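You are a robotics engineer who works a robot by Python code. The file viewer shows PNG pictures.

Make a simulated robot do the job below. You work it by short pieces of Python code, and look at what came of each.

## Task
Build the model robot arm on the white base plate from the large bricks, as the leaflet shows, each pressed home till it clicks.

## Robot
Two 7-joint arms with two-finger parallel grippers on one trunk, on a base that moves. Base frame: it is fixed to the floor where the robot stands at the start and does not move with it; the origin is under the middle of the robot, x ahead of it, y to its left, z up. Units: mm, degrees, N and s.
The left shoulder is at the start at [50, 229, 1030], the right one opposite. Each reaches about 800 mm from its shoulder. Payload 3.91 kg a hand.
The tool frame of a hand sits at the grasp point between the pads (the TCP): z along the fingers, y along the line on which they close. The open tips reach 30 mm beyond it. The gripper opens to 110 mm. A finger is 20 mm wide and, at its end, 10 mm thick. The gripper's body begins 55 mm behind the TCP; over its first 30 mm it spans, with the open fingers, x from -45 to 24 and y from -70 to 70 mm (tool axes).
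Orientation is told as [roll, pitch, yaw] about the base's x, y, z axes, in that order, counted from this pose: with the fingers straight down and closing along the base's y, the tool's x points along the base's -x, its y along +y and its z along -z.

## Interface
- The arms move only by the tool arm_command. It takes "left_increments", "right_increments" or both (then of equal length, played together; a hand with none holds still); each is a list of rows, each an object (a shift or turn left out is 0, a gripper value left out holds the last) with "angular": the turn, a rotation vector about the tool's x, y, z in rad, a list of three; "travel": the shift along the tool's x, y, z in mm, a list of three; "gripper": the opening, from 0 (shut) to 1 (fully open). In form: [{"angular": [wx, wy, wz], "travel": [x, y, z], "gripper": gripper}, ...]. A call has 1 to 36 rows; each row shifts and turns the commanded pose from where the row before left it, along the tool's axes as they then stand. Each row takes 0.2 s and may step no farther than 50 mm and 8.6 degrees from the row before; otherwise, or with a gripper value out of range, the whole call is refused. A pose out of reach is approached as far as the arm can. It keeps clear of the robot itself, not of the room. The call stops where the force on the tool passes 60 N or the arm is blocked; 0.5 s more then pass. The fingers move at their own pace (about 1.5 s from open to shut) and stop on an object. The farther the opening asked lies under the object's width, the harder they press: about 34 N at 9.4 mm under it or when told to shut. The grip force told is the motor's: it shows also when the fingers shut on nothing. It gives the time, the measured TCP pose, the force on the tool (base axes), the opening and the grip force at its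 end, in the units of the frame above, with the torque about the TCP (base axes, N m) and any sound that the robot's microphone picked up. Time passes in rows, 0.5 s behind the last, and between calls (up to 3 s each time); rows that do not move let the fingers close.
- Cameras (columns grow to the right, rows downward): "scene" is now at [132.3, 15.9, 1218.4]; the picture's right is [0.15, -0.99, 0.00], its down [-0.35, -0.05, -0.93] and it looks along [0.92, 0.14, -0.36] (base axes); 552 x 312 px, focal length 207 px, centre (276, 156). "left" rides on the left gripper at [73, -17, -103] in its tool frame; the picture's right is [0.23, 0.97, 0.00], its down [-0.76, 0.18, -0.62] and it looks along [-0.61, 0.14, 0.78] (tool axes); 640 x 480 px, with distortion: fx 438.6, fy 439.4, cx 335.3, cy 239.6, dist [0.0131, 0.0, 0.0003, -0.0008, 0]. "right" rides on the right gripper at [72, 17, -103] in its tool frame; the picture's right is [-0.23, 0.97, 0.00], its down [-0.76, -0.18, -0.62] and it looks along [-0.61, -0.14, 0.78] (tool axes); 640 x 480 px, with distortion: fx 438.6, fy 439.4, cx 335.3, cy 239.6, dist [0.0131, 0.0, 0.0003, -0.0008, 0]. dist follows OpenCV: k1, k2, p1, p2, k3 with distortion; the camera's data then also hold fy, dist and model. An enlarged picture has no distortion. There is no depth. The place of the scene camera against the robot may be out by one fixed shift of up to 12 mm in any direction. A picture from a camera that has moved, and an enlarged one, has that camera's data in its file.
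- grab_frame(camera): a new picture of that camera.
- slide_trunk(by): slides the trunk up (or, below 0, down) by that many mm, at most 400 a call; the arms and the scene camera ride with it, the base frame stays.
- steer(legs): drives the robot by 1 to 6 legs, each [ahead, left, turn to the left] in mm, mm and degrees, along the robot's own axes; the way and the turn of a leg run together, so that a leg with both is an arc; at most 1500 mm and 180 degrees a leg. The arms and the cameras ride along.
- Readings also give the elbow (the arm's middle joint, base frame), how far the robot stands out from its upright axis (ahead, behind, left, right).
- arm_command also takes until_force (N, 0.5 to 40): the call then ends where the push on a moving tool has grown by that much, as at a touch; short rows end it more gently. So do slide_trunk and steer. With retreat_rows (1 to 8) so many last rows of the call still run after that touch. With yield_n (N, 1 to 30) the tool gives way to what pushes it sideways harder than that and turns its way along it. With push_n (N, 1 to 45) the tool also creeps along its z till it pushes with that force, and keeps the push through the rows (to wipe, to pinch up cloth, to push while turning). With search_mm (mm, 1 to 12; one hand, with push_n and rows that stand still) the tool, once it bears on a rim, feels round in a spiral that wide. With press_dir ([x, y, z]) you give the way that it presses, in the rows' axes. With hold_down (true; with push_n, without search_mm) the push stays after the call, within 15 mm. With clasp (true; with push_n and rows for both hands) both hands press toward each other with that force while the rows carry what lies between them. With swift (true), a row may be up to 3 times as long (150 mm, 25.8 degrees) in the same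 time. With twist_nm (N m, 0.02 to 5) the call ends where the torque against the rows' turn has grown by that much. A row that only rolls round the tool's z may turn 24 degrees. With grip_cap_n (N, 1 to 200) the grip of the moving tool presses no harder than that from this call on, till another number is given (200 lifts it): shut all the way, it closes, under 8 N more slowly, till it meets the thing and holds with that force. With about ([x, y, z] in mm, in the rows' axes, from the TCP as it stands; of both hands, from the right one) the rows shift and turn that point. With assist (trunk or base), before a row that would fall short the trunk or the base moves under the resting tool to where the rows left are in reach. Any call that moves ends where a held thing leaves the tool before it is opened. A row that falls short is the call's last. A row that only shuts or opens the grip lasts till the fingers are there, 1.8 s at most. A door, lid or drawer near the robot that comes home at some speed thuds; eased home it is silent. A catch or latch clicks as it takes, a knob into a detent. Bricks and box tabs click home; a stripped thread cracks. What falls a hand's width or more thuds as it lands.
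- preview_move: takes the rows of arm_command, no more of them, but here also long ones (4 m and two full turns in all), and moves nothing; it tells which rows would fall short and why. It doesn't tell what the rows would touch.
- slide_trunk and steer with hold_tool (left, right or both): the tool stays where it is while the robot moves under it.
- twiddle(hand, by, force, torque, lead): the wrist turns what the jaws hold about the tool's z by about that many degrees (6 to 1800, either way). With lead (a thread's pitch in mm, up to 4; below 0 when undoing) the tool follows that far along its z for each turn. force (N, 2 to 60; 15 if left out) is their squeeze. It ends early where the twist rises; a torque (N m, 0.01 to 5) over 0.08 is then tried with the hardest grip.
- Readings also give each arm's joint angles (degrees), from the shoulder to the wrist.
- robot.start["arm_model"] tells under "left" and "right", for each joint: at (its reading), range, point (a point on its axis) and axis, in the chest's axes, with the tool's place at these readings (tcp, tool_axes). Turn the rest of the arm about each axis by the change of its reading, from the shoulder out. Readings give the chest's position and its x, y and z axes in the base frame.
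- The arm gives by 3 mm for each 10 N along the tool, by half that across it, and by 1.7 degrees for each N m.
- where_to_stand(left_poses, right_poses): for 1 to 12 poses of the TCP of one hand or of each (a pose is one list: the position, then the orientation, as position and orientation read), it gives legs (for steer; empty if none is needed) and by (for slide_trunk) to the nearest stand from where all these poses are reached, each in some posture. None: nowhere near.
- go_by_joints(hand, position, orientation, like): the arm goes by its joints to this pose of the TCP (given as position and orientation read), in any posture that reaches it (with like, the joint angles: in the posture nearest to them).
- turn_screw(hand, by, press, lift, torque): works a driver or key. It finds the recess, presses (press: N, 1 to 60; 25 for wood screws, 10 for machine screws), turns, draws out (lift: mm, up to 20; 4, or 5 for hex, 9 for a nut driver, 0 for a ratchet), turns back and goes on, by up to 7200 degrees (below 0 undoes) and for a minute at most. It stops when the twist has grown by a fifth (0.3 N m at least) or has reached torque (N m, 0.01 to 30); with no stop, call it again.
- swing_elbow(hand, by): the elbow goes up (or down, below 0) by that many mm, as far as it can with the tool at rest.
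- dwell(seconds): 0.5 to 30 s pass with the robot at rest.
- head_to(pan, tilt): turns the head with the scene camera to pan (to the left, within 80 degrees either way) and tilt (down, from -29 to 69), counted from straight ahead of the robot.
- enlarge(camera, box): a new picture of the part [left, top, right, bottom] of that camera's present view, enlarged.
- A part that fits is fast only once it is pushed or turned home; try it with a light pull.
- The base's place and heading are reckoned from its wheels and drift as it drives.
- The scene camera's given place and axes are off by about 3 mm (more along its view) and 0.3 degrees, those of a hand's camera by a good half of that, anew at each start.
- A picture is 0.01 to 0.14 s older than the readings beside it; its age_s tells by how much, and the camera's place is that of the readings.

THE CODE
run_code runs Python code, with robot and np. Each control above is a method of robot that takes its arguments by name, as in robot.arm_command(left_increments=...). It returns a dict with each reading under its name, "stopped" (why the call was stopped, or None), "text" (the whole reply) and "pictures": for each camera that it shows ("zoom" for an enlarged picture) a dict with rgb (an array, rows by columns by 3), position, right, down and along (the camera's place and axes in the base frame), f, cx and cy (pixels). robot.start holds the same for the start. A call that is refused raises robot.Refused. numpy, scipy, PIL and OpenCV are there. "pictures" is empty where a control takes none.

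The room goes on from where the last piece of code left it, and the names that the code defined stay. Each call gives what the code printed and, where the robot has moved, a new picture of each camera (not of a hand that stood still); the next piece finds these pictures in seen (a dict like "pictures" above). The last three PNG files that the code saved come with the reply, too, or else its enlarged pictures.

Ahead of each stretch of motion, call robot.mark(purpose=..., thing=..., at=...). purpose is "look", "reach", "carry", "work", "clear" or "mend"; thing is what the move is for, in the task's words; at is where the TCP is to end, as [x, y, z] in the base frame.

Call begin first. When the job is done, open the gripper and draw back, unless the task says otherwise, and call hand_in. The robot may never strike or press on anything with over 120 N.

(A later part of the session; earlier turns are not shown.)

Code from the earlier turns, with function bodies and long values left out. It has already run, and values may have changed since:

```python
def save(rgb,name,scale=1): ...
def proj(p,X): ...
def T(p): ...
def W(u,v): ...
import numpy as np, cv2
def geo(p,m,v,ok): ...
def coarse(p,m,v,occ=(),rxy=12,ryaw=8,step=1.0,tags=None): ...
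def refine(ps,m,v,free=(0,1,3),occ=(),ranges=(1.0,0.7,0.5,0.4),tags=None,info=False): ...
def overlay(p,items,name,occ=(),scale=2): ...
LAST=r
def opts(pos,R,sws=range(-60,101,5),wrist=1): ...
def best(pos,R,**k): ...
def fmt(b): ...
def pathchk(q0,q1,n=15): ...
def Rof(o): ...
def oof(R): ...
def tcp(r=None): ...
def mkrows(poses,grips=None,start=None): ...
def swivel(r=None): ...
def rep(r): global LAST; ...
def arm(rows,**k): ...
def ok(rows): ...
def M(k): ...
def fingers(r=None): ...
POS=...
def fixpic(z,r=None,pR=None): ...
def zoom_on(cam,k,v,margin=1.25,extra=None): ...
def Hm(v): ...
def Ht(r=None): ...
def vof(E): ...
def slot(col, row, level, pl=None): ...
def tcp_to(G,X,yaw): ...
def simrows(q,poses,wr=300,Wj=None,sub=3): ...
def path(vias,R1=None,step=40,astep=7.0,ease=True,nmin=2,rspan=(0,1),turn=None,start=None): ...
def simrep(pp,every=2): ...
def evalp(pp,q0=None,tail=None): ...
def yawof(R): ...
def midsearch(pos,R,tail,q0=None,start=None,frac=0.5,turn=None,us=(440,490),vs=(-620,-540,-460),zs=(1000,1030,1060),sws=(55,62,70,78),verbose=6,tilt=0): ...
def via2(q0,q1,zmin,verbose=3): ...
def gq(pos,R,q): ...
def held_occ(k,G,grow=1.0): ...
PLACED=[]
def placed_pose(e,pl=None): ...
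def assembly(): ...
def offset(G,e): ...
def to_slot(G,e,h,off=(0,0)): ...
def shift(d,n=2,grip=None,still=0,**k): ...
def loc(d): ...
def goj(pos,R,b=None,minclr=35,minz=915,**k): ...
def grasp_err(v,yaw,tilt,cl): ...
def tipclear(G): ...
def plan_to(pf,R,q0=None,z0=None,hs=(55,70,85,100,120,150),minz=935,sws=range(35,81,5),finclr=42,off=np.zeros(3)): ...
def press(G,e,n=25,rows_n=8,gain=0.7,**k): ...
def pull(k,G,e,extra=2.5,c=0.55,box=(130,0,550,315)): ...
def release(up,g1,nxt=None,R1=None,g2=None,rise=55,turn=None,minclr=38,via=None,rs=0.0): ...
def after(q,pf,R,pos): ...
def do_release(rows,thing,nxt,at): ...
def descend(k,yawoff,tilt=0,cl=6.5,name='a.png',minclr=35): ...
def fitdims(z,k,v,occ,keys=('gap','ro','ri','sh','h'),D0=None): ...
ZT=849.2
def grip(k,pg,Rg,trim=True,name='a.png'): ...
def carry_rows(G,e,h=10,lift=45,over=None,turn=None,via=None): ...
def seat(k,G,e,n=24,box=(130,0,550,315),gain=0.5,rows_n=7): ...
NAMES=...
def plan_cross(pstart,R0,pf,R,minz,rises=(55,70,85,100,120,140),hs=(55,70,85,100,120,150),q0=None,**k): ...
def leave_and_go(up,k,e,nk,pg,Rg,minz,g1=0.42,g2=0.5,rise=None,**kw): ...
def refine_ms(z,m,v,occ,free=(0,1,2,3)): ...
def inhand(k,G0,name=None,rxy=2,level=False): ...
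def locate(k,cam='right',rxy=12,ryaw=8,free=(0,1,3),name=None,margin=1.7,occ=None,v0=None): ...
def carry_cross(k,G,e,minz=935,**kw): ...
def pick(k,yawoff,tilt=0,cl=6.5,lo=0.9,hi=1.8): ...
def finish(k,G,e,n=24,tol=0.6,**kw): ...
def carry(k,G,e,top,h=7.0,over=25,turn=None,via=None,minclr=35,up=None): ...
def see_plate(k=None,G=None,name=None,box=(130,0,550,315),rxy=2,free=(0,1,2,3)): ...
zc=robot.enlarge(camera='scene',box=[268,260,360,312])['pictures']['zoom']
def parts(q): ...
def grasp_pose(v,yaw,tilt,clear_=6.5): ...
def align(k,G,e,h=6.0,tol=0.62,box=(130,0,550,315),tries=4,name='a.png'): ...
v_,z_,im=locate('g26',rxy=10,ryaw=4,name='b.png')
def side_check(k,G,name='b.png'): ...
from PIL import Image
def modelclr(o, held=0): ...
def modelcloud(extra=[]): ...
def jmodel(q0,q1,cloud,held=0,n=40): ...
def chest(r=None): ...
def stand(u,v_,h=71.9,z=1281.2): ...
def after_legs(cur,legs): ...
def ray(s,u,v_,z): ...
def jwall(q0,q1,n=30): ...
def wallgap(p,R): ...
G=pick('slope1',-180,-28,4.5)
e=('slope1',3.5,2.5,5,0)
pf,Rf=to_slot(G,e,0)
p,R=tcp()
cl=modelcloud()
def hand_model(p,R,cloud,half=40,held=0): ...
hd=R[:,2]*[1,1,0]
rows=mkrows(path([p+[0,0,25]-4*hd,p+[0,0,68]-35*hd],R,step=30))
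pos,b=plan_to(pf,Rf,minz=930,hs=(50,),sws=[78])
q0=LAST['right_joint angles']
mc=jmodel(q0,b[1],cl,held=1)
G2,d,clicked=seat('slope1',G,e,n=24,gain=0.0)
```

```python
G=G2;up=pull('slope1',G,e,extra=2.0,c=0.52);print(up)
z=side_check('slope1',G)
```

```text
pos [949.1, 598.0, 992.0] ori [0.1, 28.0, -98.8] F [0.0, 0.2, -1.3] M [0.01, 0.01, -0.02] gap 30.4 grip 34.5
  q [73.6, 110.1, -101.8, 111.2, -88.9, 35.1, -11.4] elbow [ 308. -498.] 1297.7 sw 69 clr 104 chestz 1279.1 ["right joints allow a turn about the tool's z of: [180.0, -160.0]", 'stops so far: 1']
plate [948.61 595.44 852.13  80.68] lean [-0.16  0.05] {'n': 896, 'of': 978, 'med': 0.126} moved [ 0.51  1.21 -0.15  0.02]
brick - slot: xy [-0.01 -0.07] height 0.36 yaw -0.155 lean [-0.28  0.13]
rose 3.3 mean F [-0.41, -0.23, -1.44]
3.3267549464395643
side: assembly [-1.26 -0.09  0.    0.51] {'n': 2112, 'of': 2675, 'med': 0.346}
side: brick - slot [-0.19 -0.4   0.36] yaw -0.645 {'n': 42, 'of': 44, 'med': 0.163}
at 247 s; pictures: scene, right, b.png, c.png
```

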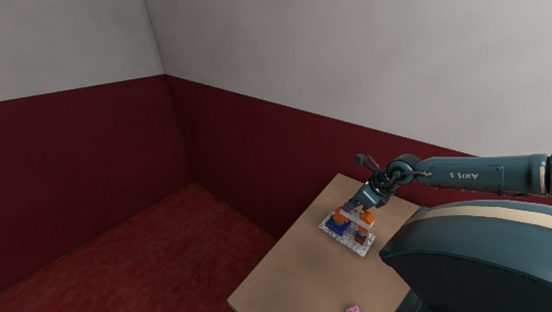

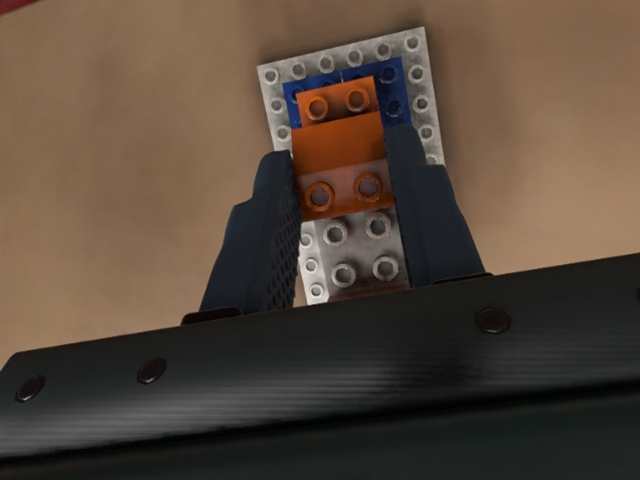

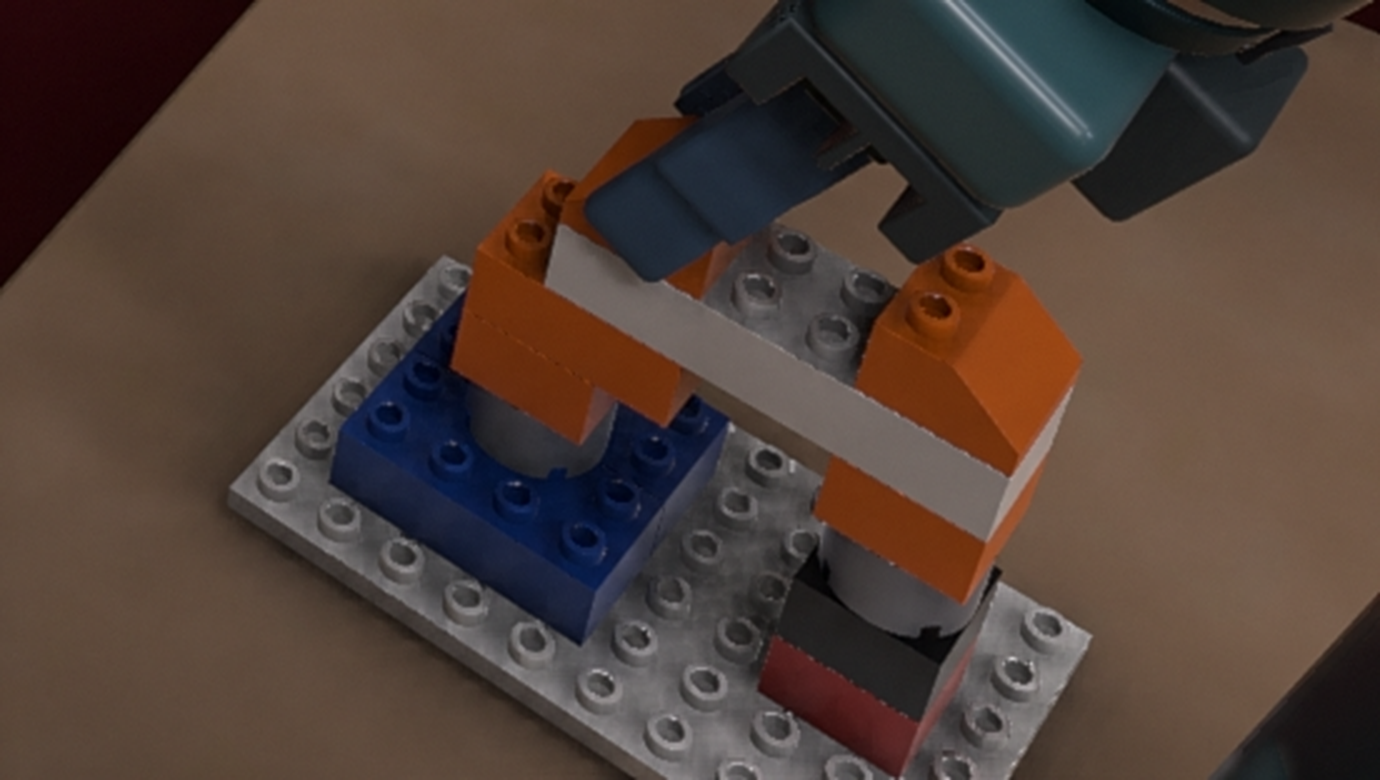

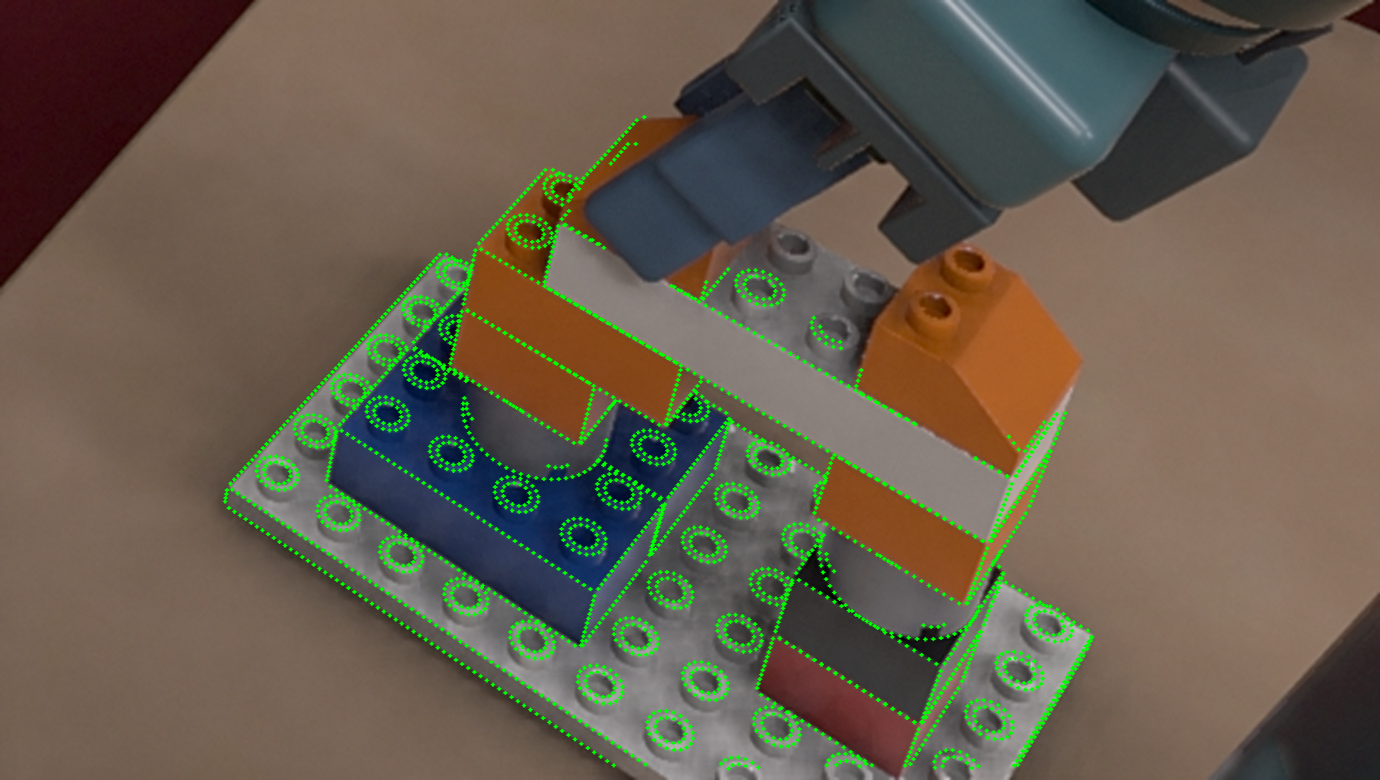

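```python
p,R=tcp();rows,o=release(up,0.42,None,None,1.0,rise=140);assert ok(rows) and min(x[1] for x in o)>50
robot.mark(purpose="clear",thing=NAMES['slope1'],at=[float(x) for x in (p+[0,0,140-up]).round()]);arm(rows+[{}]);PLACED.append(e);POS['plate'][2]=ZT+0.4
see_plate(name='a.png',box=(170,0,570,300),rxy=3)
z=side_check(None,None,name='b.png')
lf=Image.open('pics/008_zoom.png').convert('RGB').resize((1104,624));tp=Image.open('pics/005_zoom.png').convert('RGB').resize((1104,624))
th=Image.new('RGB',(1104,1248));th.paste(lf,(0,0));th.paste(tp,(0,624));th.save('c.png')
```

```text
rows 10 min clr 104 end [ 79. 117. -80. 116. -80.  60. -11.] sw 86
pos [949.7, 597.7, 1130.8] ori [0.2, 28.0, -98.8] F [-1.3, 0.3, -0.9] M [-0.02, 0.05, -0.01] gap 109.6 grip 0.0
  q [78.6, 116.8, -79.9, 115.5, -80.2, 60.1, -11.5] elbow [ 286. -528.] 1306.3 sw 86 clr 112 chestz 1282.0 ["right joints allow a turn about the tool's z of: [180.0, -160.0]", 'stops so far: 1']
plate [949.03 596.04 850.23  80.63] lean [ 0.11 -0.1 ] {'n': 2346, 'of': 2902, 'med': 0.165} moved [ 0.43  0.6   0.63 -0.06]
side: assembly [-2.83 -0.37  0.    0.25] {'n': 2456, 'of': 3156, 'med': 0.367}
at 249 s; pictures: scene, right, a.png, b.png, c.png
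```

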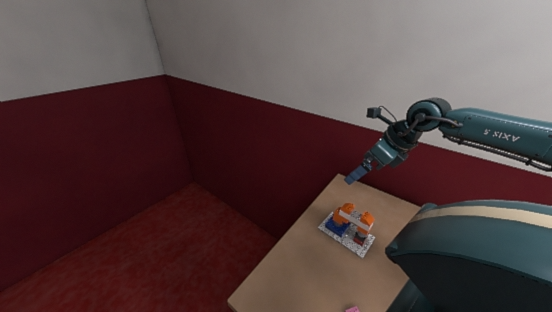

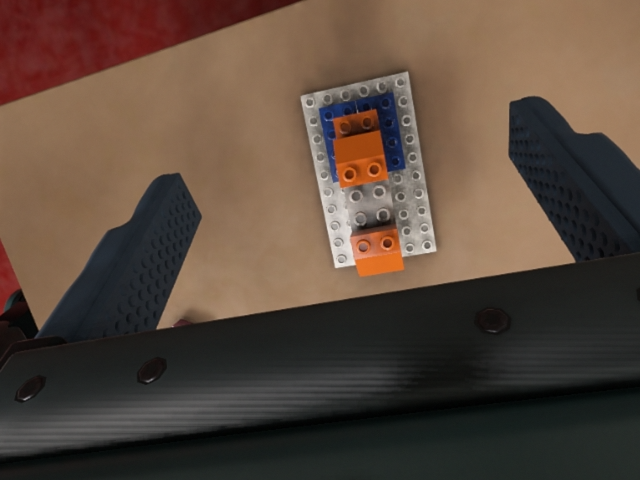

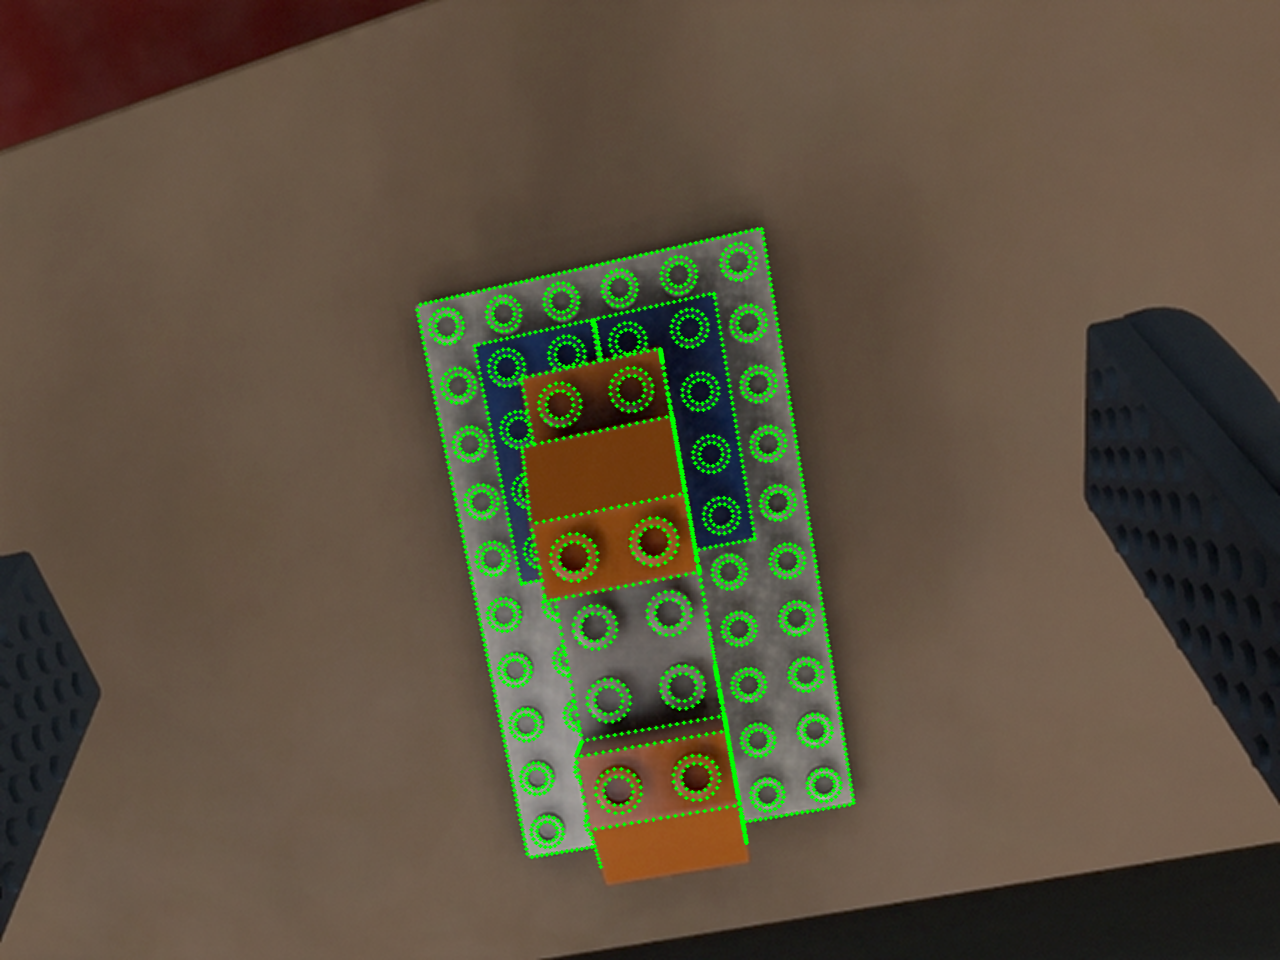

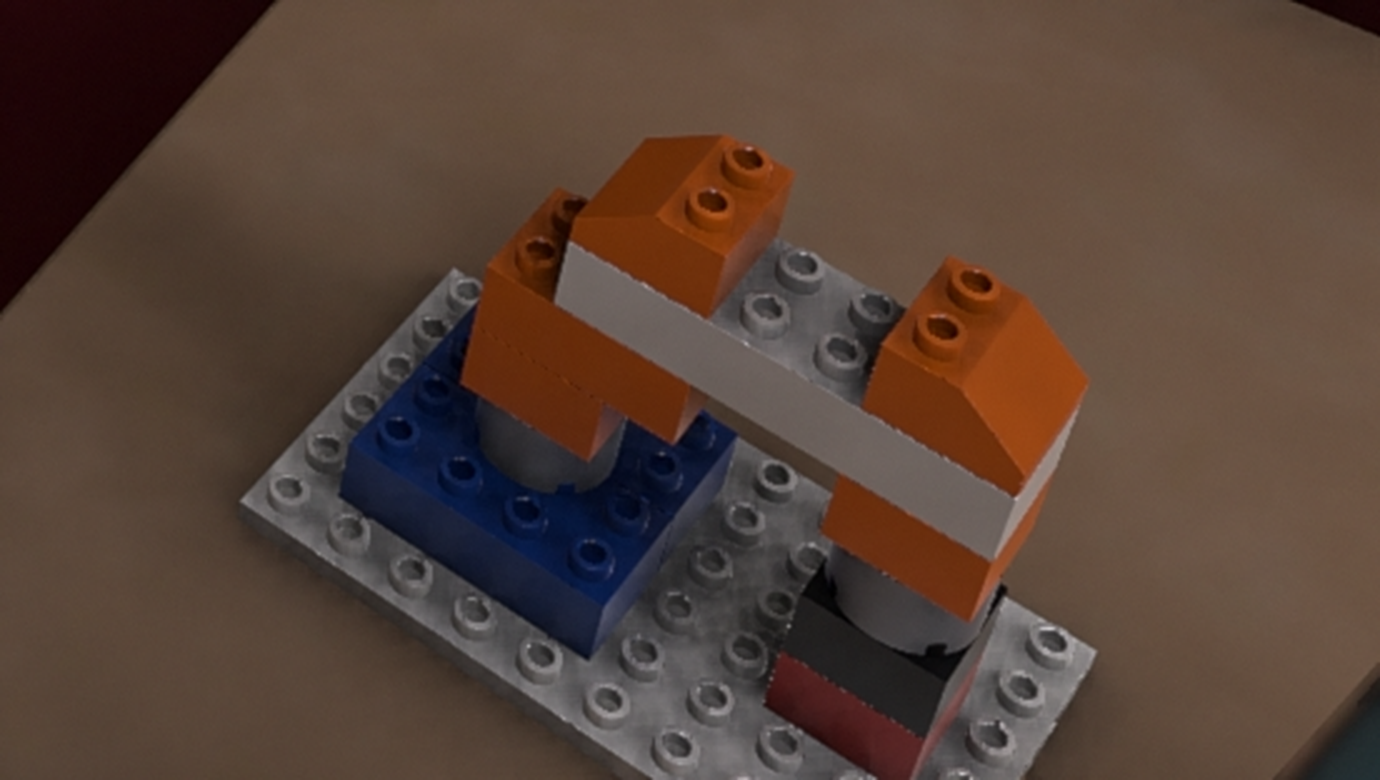

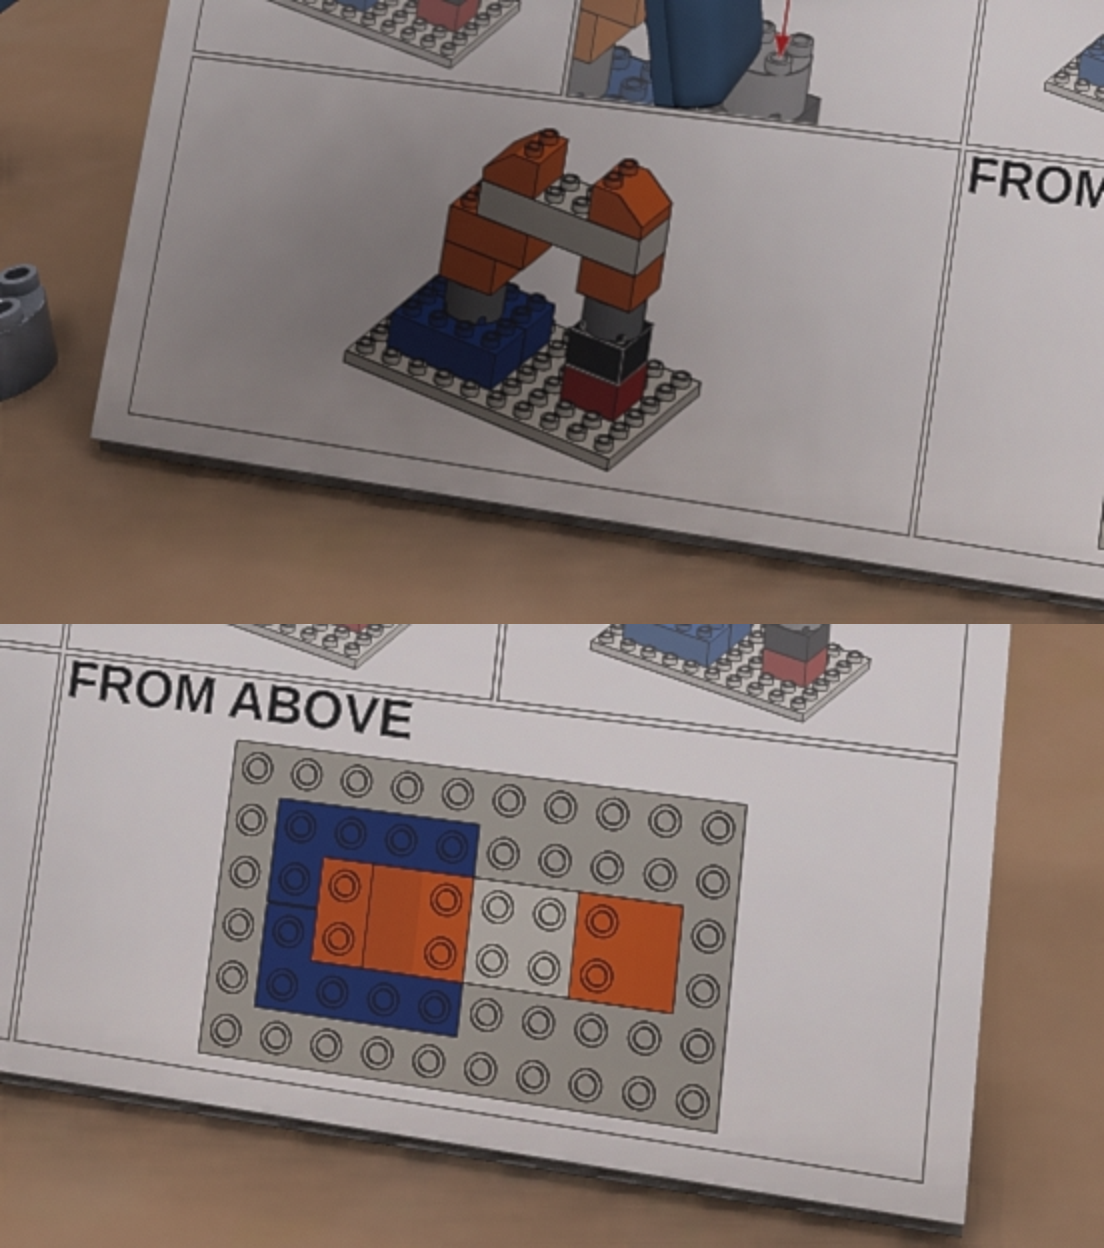

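```python
s=robot.grab_frame(camera='scene')['pictures']['scene']
zz=robot.enlarge(camera='scene',box=[300,230,445,312])['pictures']['zoom'];save(zz['rgb'],'a.png',2)
w=np.array(W(162,-276))[:2];print('pink expected at px',proj(zz,np.r_[w-[5,1.6],ZT+19])[0]*2)
```

```text
pink expected at px [444.63430229 690.19264138]
at 249 s; pictures: a.png
```

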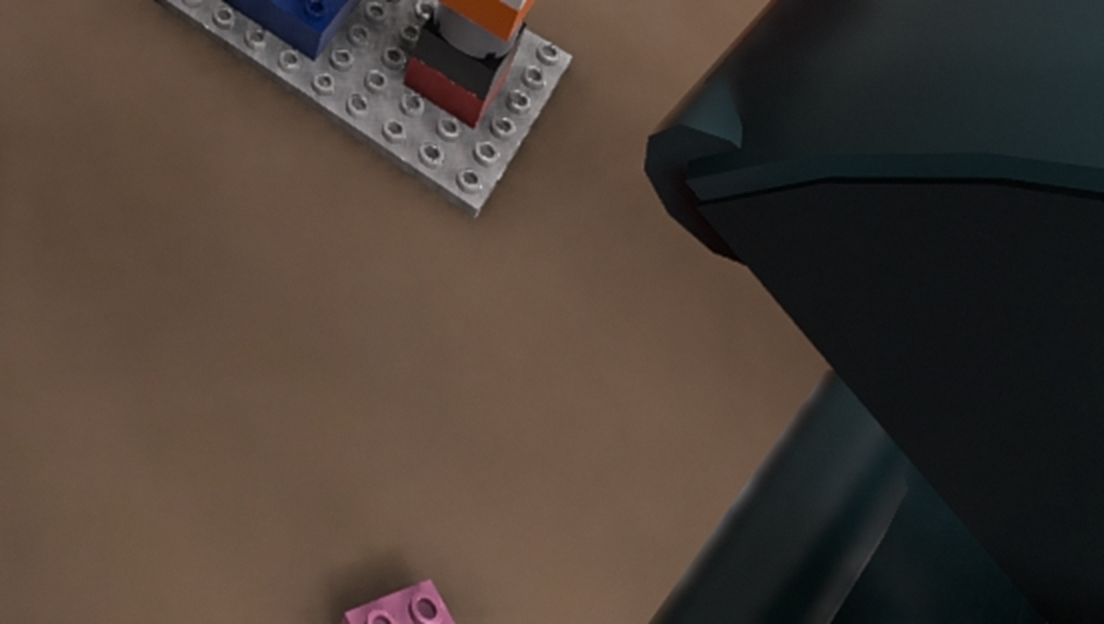

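```python
def pink(s):
    a=s['rgb'].astype(int);m=(a[...,0]>a[...,1]+35)&(a[...,2]>a[...,1]+8)&(a[...,1]>55)&(a[...,0]>110)
    import scipy.ndimage as ni
    l,n=ni.label(m)
    if n==0: return None
    k=np.argmax(np.bincount(l.ravel())[1:])+1;ys,xs=np.nonzero(l==k);return len(xs),round(xs.mean()),round(ys.mean()),T(ray(s,xs.mean(),ys.mean(),ZT+17)+[5,1.6,0])
for k in ('S5','S6','zc'): print(k,pink(globals()[k]))
print('before drive',pink(z_) if False else '',)
print('now (cut by the picture edge)',pink(s))
for nm,(u,v_) in dict(stud_r=(425,607),stud_l=(379,624)).items(): print(nm,T(ray(zz,u/2,v_/2,ZT+23.4)+[5,1.6,0]))
save(zc['rgb'],'a.png',2)
```

```text
S5 (89, 318, 221, array([ 164., -266.]))
S6 (88, 285, 264, array([ 169., -264.]))
zc (2168, 105, 25, array([ 173., -262.]))
before drive 
now (cut by the picture edge) (52, 352, 309, array([ 176., -256.]))
stud_r [ 177. -263.]
stud_l [ 164. -254.]
at 249 s; pictures: a.png
```

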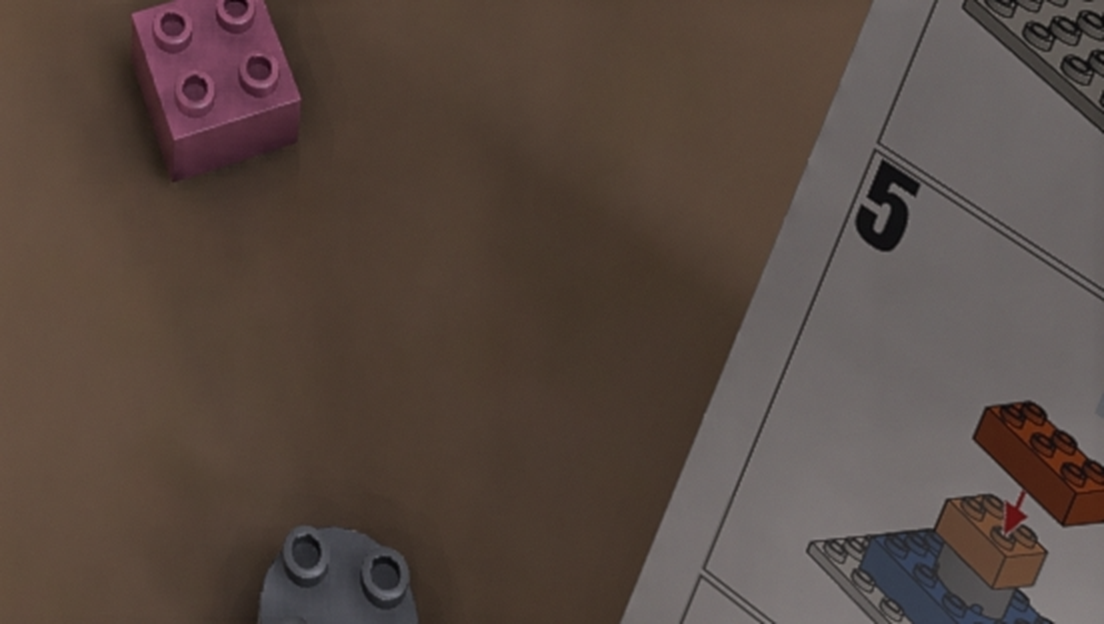

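Request:
hand_in()

```text
Handed in.
```

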